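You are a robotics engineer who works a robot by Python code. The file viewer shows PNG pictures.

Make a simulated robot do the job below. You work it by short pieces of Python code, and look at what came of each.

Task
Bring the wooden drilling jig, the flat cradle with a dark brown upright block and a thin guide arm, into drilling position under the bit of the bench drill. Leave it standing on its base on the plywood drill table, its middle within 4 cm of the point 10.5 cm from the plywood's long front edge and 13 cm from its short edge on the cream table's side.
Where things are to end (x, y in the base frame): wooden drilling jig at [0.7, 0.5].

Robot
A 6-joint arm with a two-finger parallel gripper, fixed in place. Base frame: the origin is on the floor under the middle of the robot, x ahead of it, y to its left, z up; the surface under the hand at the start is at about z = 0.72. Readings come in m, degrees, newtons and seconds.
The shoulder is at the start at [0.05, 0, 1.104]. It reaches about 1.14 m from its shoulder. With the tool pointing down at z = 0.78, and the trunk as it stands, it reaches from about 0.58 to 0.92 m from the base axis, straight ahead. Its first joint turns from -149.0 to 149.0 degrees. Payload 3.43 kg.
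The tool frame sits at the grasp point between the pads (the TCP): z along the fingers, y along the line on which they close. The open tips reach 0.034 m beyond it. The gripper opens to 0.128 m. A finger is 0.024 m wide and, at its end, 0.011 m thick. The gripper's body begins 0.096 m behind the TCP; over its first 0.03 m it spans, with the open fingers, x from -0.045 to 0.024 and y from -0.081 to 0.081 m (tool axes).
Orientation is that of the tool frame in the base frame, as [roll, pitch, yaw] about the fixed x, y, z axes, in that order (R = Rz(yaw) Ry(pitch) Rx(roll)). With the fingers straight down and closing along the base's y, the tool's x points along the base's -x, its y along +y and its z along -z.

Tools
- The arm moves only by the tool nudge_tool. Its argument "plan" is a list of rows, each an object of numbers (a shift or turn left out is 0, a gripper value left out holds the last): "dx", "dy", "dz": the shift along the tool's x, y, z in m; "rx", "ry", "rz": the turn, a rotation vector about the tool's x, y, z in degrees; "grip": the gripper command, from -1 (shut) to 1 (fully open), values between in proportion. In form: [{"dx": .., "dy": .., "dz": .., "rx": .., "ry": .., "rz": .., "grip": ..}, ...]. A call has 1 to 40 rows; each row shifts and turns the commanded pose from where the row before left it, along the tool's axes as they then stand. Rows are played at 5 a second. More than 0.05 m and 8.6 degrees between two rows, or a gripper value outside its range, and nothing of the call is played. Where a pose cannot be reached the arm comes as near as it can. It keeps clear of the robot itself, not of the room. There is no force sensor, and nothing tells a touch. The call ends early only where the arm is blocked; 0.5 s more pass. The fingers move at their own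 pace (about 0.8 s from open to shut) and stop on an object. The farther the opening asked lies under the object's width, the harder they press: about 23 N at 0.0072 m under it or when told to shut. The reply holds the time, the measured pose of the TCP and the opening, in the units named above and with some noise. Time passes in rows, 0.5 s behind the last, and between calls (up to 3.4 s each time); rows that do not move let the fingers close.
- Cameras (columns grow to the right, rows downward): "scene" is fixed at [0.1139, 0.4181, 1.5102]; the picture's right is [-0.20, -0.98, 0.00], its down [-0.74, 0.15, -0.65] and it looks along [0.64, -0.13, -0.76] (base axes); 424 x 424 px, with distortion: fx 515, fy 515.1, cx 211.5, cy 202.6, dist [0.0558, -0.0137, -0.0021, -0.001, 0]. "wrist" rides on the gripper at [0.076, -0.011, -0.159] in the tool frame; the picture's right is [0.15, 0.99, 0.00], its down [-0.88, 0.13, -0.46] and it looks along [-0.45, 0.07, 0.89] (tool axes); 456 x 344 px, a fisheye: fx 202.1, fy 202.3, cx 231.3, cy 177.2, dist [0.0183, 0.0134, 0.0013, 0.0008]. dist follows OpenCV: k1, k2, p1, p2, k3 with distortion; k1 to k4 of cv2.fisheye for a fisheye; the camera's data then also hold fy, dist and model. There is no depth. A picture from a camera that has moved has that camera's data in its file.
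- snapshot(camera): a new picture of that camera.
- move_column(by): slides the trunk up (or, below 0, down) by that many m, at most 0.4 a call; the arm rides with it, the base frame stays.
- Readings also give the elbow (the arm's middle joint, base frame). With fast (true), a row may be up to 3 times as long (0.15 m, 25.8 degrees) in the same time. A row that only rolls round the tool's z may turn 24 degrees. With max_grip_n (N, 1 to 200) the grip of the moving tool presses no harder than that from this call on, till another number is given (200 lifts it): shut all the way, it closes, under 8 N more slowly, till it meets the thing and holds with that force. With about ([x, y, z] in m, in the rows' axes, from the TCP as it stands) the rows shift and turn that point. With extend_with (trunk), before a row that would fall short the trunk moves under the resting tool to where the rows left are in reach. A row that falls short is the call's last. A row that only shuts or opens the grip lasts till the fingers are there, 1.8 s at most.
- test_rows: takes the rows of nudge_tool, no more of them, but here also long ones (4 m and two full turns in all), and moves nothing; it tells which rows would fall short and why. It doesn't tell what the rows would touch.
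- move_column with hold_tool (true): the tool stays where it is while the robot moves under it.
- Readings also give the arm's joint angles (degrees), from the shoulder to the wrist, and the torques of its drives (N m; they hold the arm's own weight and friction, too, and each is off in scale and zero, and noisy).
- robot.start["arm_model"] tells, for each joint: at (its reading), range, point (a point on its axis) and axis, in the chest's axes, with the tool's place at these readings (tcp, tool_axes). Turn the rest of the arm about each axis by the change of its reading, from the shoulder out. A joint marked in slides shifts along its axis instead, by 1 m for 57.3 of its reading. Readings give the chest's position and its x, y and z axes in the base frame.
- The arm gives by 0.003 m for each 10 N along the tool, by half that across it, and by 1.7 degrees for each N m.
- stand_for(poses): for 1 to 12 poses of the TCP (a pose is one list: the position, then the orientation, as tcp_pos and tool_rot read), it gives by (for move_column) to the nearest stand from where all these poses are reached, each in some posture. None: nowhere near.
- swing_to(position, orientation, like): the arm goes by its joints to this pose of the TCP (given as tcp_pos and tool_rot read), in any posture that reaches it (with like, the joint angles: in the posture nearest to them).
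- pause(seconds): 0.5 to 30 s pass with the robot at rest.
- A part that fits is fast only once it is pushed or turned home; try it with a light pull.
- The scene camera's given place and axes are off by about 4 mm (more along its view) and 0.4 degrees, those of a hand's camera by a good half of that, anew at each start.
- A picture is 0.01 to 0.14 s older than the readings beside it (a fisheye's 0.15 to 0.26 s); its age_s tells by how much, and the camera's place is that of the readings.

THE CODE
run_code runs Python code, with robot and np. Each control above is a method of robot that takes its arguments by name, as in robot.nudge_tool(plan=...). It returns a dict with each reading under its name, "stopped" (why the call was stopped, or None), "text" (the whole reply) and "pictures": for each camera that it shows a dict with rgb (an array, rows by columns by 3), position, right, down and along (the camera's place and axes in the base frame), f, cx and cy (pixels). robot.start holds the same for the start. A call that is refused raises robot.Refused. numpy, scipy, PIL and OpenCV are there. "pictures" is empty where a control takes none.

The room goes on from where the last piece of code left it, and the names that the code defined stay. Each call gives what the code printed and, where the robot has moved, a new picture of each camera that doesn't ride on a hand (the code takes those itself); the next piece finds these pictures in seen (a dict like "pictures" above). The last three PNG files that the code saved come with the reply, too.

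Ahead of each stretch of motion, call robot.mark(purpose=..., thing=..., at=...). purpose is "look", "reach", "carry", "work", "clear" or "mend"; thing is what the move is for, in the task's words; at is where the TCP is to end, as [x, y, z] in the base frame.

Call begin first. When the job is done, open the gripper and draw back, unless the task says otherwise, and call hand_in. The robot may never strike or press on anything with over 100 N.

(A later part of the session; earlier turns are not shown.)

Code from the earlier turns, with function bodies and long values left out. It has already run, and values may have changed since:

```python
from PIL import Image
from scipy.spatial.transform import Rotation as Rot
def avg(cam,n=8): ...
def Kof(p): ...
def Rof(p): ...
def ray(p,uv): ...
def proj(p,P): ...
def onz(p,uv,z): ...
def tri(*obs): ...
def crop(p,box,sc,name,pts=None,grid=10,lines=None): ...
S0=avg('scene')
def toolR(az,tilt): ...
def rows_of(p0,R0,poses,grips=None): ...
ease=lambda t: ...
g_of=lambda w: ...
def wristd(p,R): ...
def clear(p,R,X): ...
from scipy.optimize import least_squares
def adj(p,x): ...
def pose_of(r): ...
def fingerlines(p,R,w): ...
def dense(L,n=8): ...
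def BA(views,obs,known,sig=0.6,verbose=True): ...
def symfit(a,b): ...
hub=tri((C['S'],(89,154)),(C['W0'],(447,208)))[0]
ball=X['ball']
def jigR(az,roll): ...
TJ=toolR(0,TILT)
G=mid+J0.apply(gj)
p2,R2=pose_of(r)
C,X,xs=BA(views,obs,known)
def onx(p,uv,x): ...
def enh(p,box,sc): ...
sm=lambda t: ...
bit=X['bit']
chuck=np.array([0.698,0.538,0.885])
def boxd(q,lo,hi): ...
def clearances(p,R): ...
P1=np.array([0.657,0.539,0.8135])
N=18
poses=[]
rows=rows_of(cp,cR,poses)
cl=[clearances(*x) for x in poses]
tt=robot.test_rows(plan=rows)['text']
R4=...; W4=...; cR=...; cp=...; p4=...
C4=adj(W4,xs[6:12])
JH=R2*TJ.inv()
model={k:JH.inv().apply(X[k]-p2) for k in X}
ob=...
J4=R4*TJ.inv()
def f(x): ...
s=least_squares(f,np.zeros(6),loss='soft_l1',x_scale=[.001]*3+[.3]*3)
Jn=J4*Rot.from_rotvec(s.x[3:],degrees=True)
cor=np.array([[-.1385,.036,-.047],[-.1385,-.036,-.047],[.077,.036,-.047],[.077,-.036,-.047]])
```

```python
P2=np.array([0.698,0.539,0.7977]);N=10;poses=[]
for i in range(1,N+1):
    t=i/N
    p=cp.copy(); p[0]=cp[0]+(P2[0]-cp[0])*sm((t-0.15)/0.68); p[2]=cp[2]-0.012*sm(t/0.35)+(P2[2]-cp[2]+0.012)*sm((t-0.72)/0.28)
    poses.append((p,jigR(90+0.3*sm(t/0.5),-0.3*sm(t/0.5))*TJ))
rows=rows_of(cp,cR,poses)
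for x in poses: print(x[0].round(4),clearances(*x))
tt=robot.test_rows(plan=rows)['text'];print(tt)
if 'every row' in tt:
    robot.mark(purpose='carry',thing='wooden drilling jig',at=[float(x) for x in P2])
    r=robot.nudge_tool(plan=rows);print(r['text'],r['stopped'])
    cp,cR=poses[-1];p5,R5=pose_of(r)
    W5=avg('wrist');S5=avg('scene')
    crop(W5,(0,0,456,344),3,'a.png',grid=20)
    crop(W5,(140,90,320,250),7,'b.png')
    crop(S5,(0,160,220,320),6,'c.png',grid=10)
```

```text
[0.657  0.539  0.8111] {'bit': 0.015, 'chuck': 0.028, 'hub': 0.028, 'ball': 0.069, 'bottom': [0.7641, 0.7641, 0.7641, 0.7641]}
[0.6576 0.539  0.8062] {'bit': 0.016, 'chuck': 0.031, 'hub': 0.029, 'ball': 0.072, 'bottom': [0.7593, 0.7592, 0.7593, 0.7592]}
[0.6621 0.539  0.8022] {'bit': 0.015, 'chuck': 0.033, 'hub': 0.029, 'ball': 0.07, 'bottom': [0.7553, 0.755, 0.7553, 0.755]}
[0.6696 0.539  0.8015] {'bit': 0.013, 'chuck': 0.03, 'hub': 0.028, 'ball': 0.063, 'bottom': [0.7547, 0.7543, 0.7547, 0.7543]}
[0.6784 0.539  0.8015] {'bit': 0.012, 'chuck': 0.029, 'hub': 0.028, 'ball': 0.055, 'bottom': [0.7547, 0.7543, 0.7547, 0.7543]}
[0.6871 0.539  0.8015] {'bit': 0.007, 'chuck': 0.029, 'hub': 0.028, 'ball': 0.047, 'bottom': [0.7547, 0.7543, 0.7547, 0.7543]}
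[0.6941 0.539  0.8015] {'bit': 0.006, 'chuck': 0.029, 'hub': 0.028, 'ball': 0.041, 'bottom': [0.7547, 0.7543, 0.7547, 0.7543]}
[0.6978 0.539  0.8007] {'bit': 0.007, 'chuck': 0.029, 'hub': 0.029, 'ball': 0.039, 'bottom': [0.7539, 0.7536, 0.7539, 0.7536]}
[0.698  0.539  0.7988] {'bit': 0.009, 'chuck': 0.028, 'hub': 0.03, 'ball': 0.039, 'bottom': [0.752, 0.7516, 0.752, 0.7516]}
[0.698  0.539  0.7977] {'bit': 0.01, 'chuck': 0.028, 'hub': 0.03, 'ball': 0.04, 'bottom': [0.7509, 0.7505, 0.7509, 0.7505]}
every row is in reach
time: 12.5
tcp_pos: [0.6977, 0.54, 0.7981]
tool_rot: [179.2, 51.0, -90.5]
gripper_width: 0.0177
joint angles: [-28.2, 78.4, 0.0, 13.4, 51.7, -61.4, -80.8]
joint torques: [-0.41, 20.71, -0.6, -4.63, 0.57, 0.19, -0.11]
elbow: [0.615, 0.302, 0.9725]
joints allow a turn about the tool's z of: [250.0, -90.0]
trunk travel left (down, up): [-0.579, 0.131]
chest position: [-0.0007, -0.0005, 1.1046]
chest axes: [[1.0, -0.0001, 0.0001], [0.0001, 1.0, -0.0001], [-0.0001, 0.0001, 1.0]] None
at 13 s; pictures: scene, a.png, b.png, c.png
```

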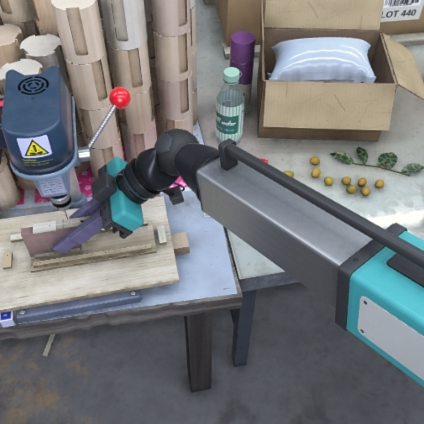

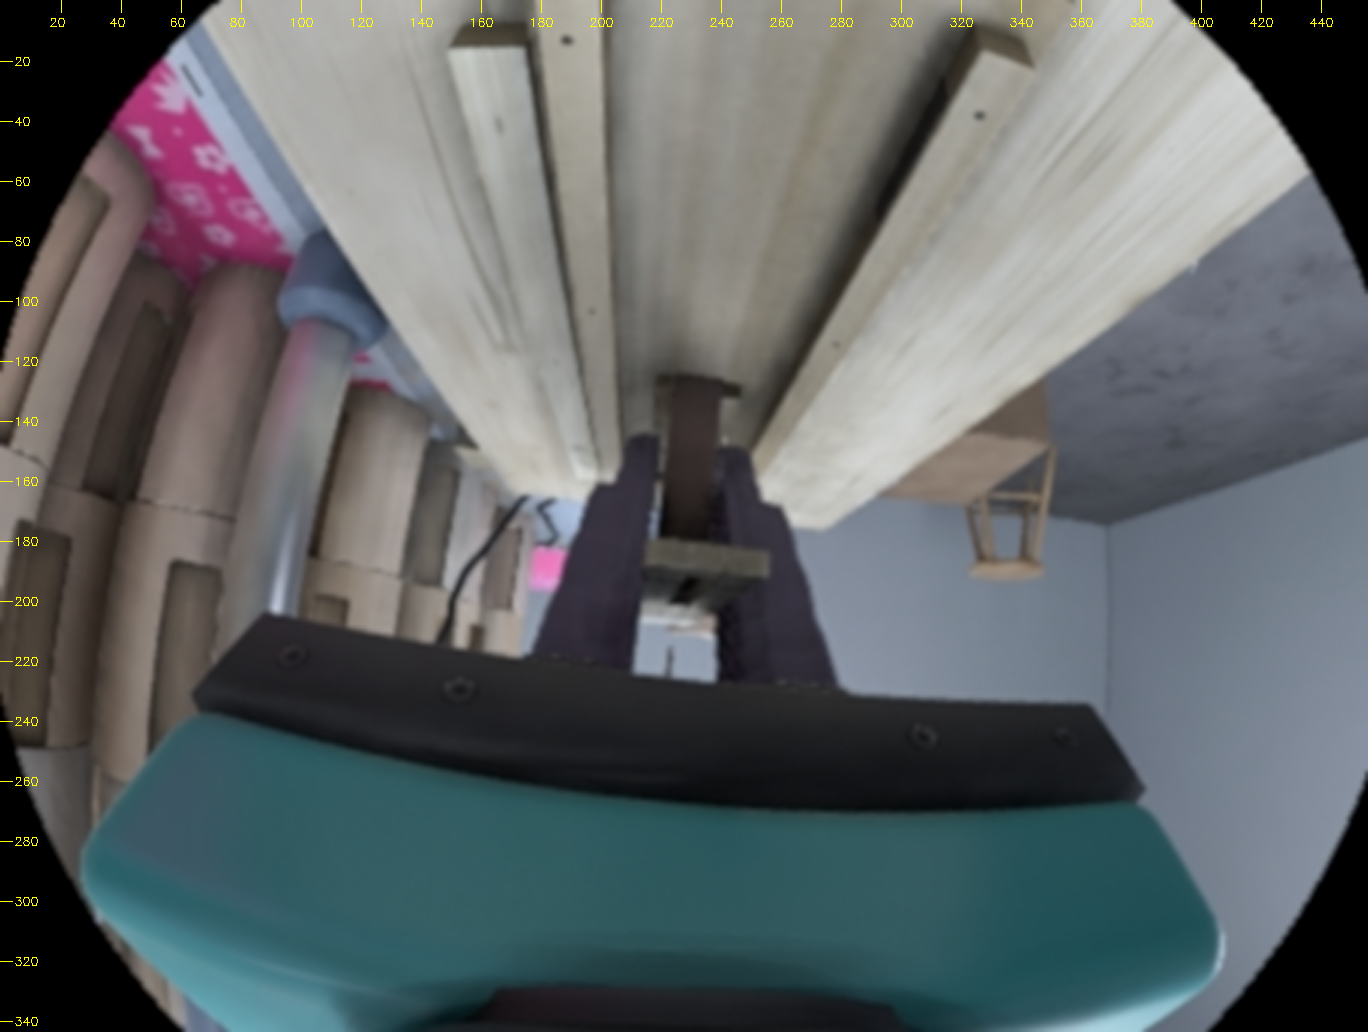

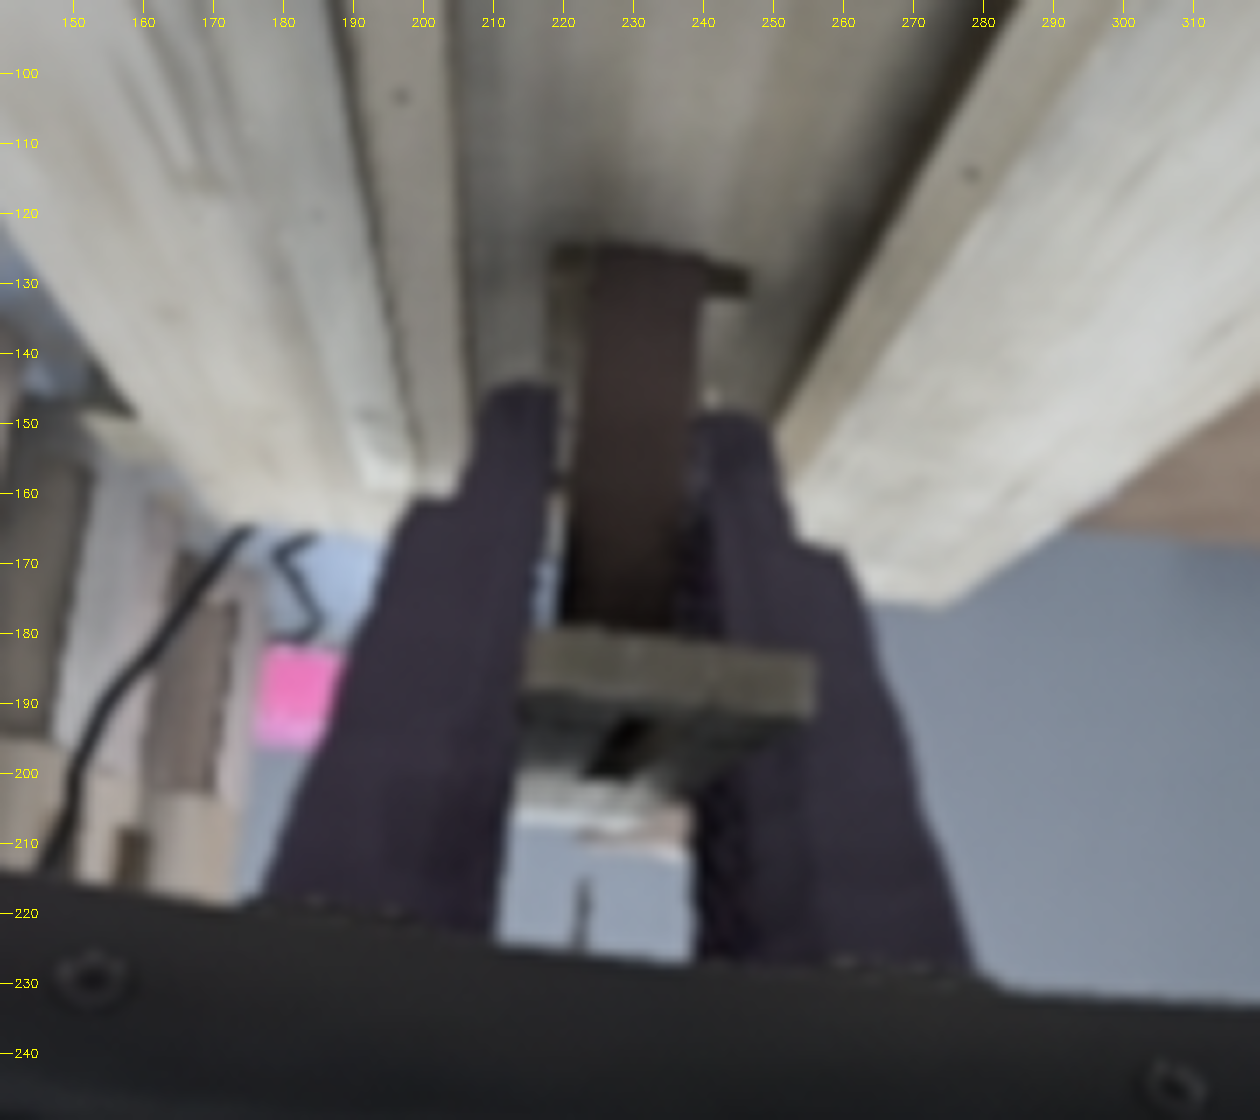

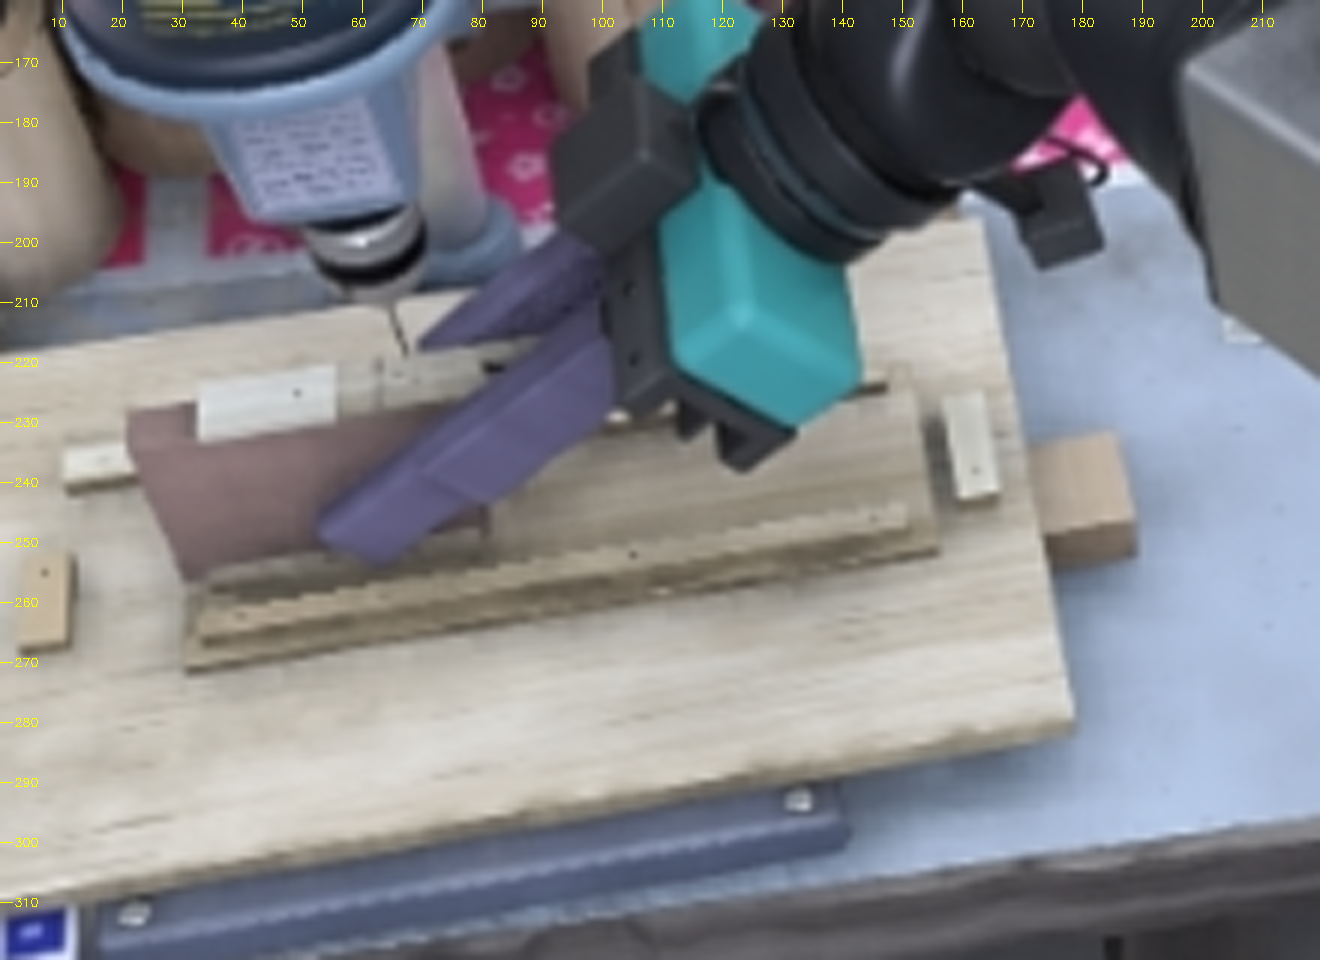

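```python
N=9;P3=cp+cR.apply([0,0,-0.17])
poses=[(cp+(P3-cp)*ease(i/N),cR) for i in range(1,N+1)]
rows=[{'grip':float(g_of(0.06))}]+rows_of(cp,cR,poses)
tt=robot.test_rows(plan=rows)['text'];print(tt,P3)
if 'every row' in tt:
    robot.mark(purpose='clear',thing='wooden drilling jig',at=[float(x) for x in P3])
    r=robot.nudge_tool(plan=rows);print(r['text'],r['stopped'])
    cp,cR=poses[-1];p6,R6=pose_of(r)
    W6=avg('wrist');S6=avg('scene')
    crop(W6,(0,0,456,344),3,'a.png',grid=20)
    crop(S6,(0,160,220,320),6,'c.png',grid=10)
    d=np.abs(S6['rgb'].astype(float)-S0['rgb']).max(2)
    Image.fromarray(np.hstack([S0['rgb'],S6['rgb'],np.repeat(np.clip(d*3,0,255).astype(np.uint8)[...,None],3,2)])).save('b.png')
```

```text
every row is in reach [0.69925191 0.40688993 0.904683  ]
time: 15.5
tcp_pos: [0.7001, 0.4073, 0.9042]
tool_rot: [179.2, 50.9, -90.5]
gripper_width: 0.0596
joint angles: [-18.3, 86.4, 0.0, 9.6, 50.2, -73.9, -80.8]
joint torques: [-0.99, 19.76, -0.42, -1.35, 0.75, 0.08, 0.02]
elbow: [0.6087, 0.1831, 1.0659]
joints allow a turn about the tool's z of: [250.0, -90.0]
trunk travel left (down, up): [-0.579, 0.131]
chest position: [-0.0007, -0.0006, 1.1046]
chest axes: [[1.0, -0.0001, 0.0001], [0.0001, 1.0, 0.0], [-0.0001, 0.0, 1.0]] None
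at 16 s; pictures: scene, a.png, c.png, b.png
```

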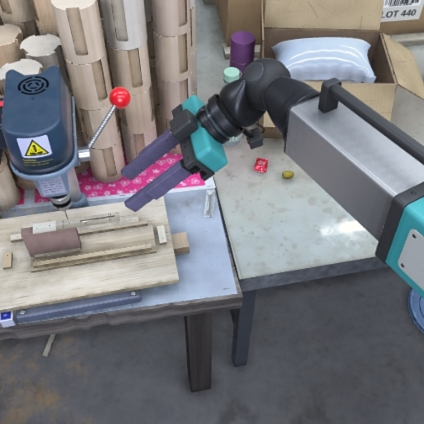

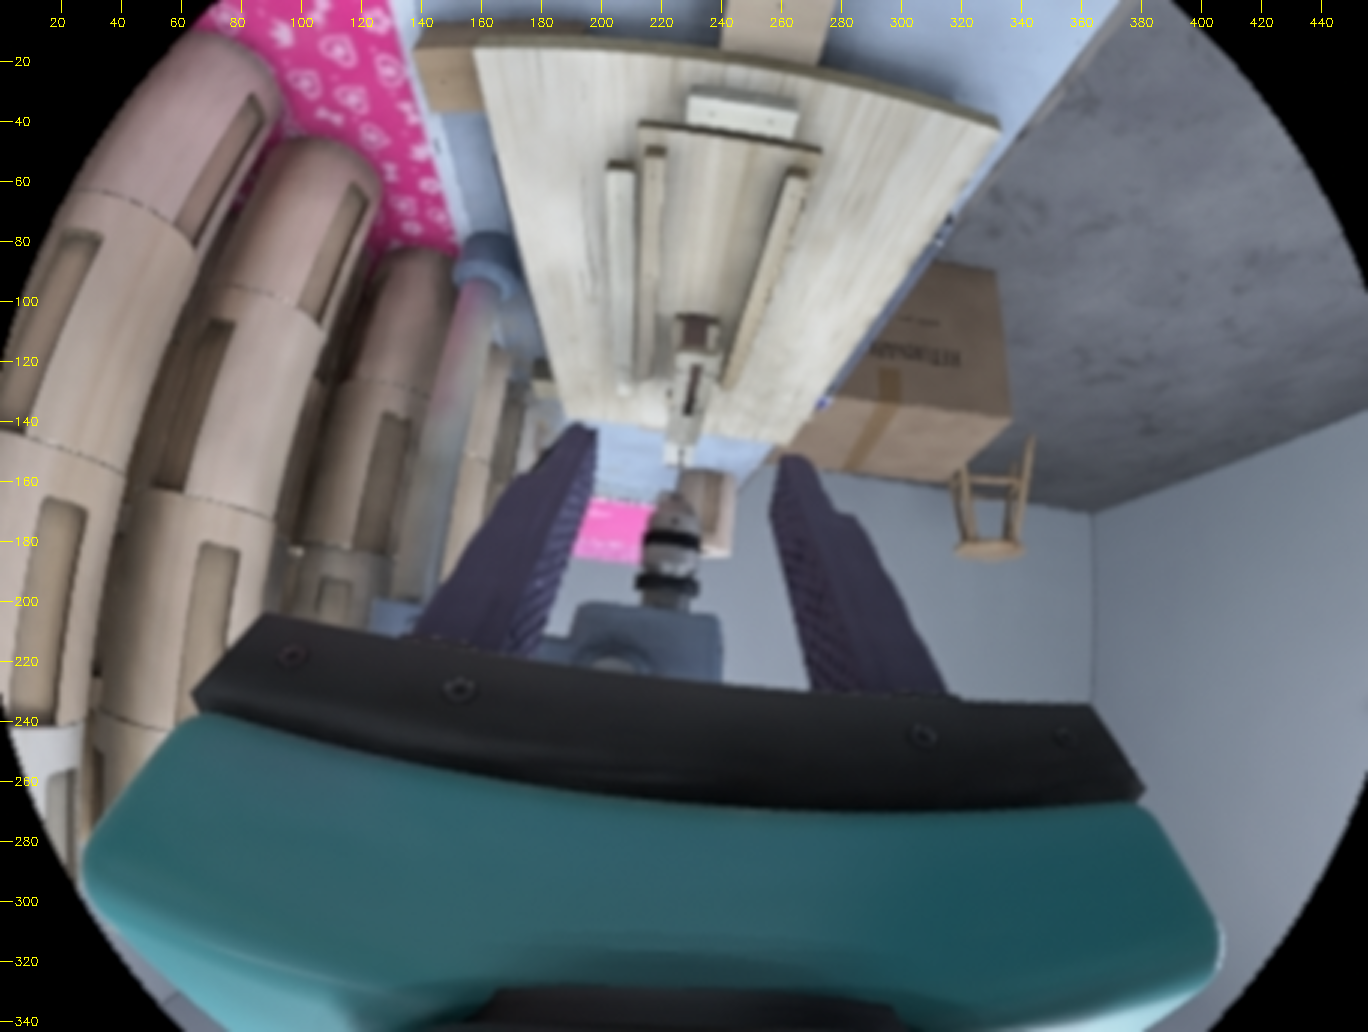

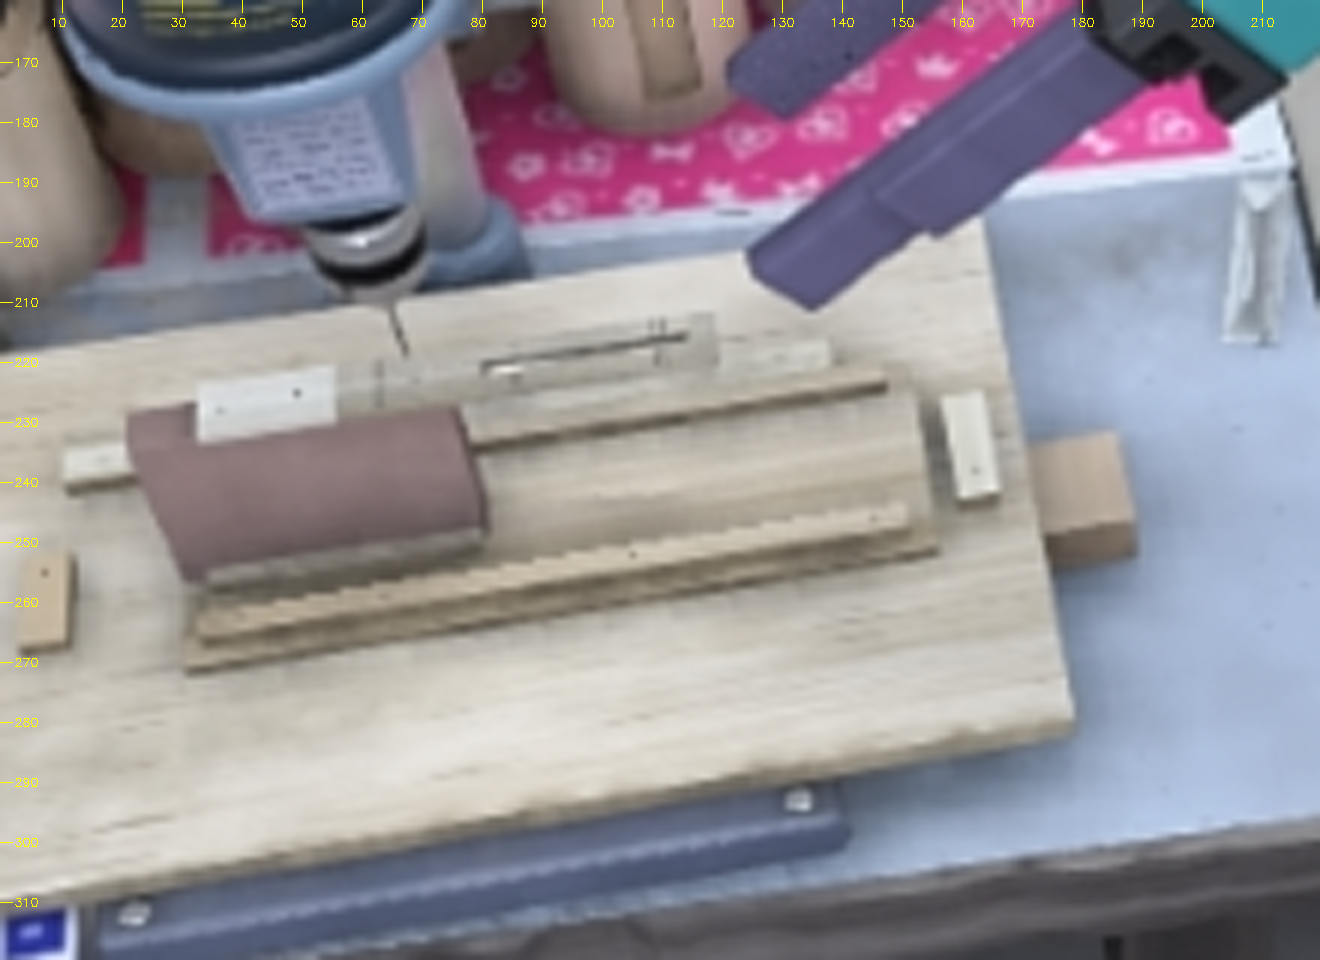

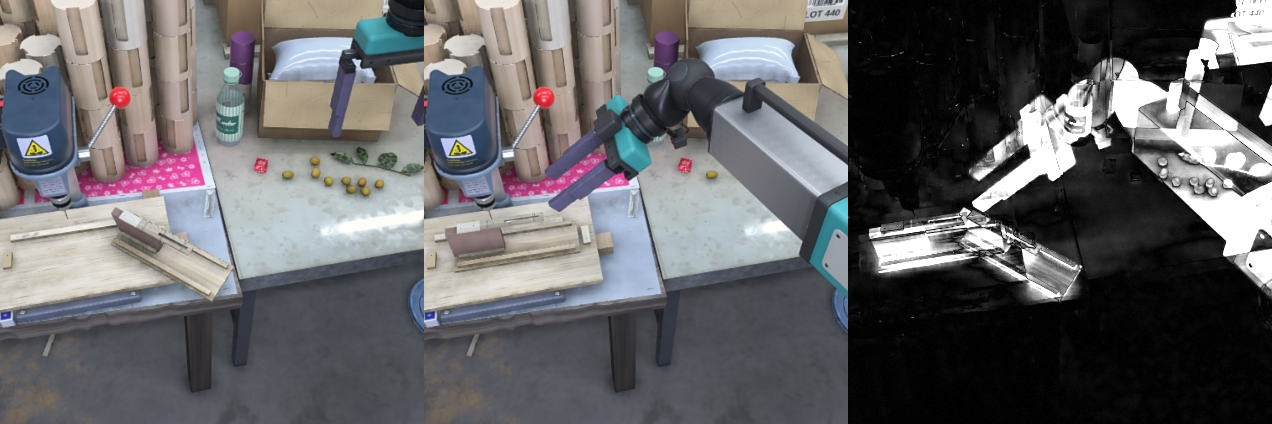

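```python
C6=adj(W6,xs[6:12])
nf=tri((C['S'],(156,250.7)),(C6,(273.5,50.7)));nb=tri((C['S'],(151.5,220.7)),(C6,(212.5,42)));pc=tri((C['S'],(178.3,278)),(C6,(333,43.5)))
print(nf,nb,pc)
ff=onz(C['S'],(30.7,270.5),nf[0][2]);m=(ff+nb[0])/2
print('middle',m.round(4),'from front',m[0]-pc[0][0],'from short edge',m[1]-pc[0][1],'az',np.degrees(np.arctan2(*(ff-nf[0])[1::-1])))
```

```text
(array([0.6624, 0.4011, 0.7568]), [[0.3, 0.3], [-0.5, 0.4]]) (array([0.7331, 0.4012, 0.7567]), [[0.0, 0.0], [-0.0, 0.0]]) (array([0.6003, 0.3702, 0.7531]), [[0.7, 0.3], [-0.9, 0.7]])
middle [0.6981 0.5092 0.7568] from front 0.09780514604096313 from short edge 0.1389709850660864 az 89.8116264545379
at 16 s; pictures: none, as the robot has not moved
```

Request:
hand_in()

```text
Handed in.
```

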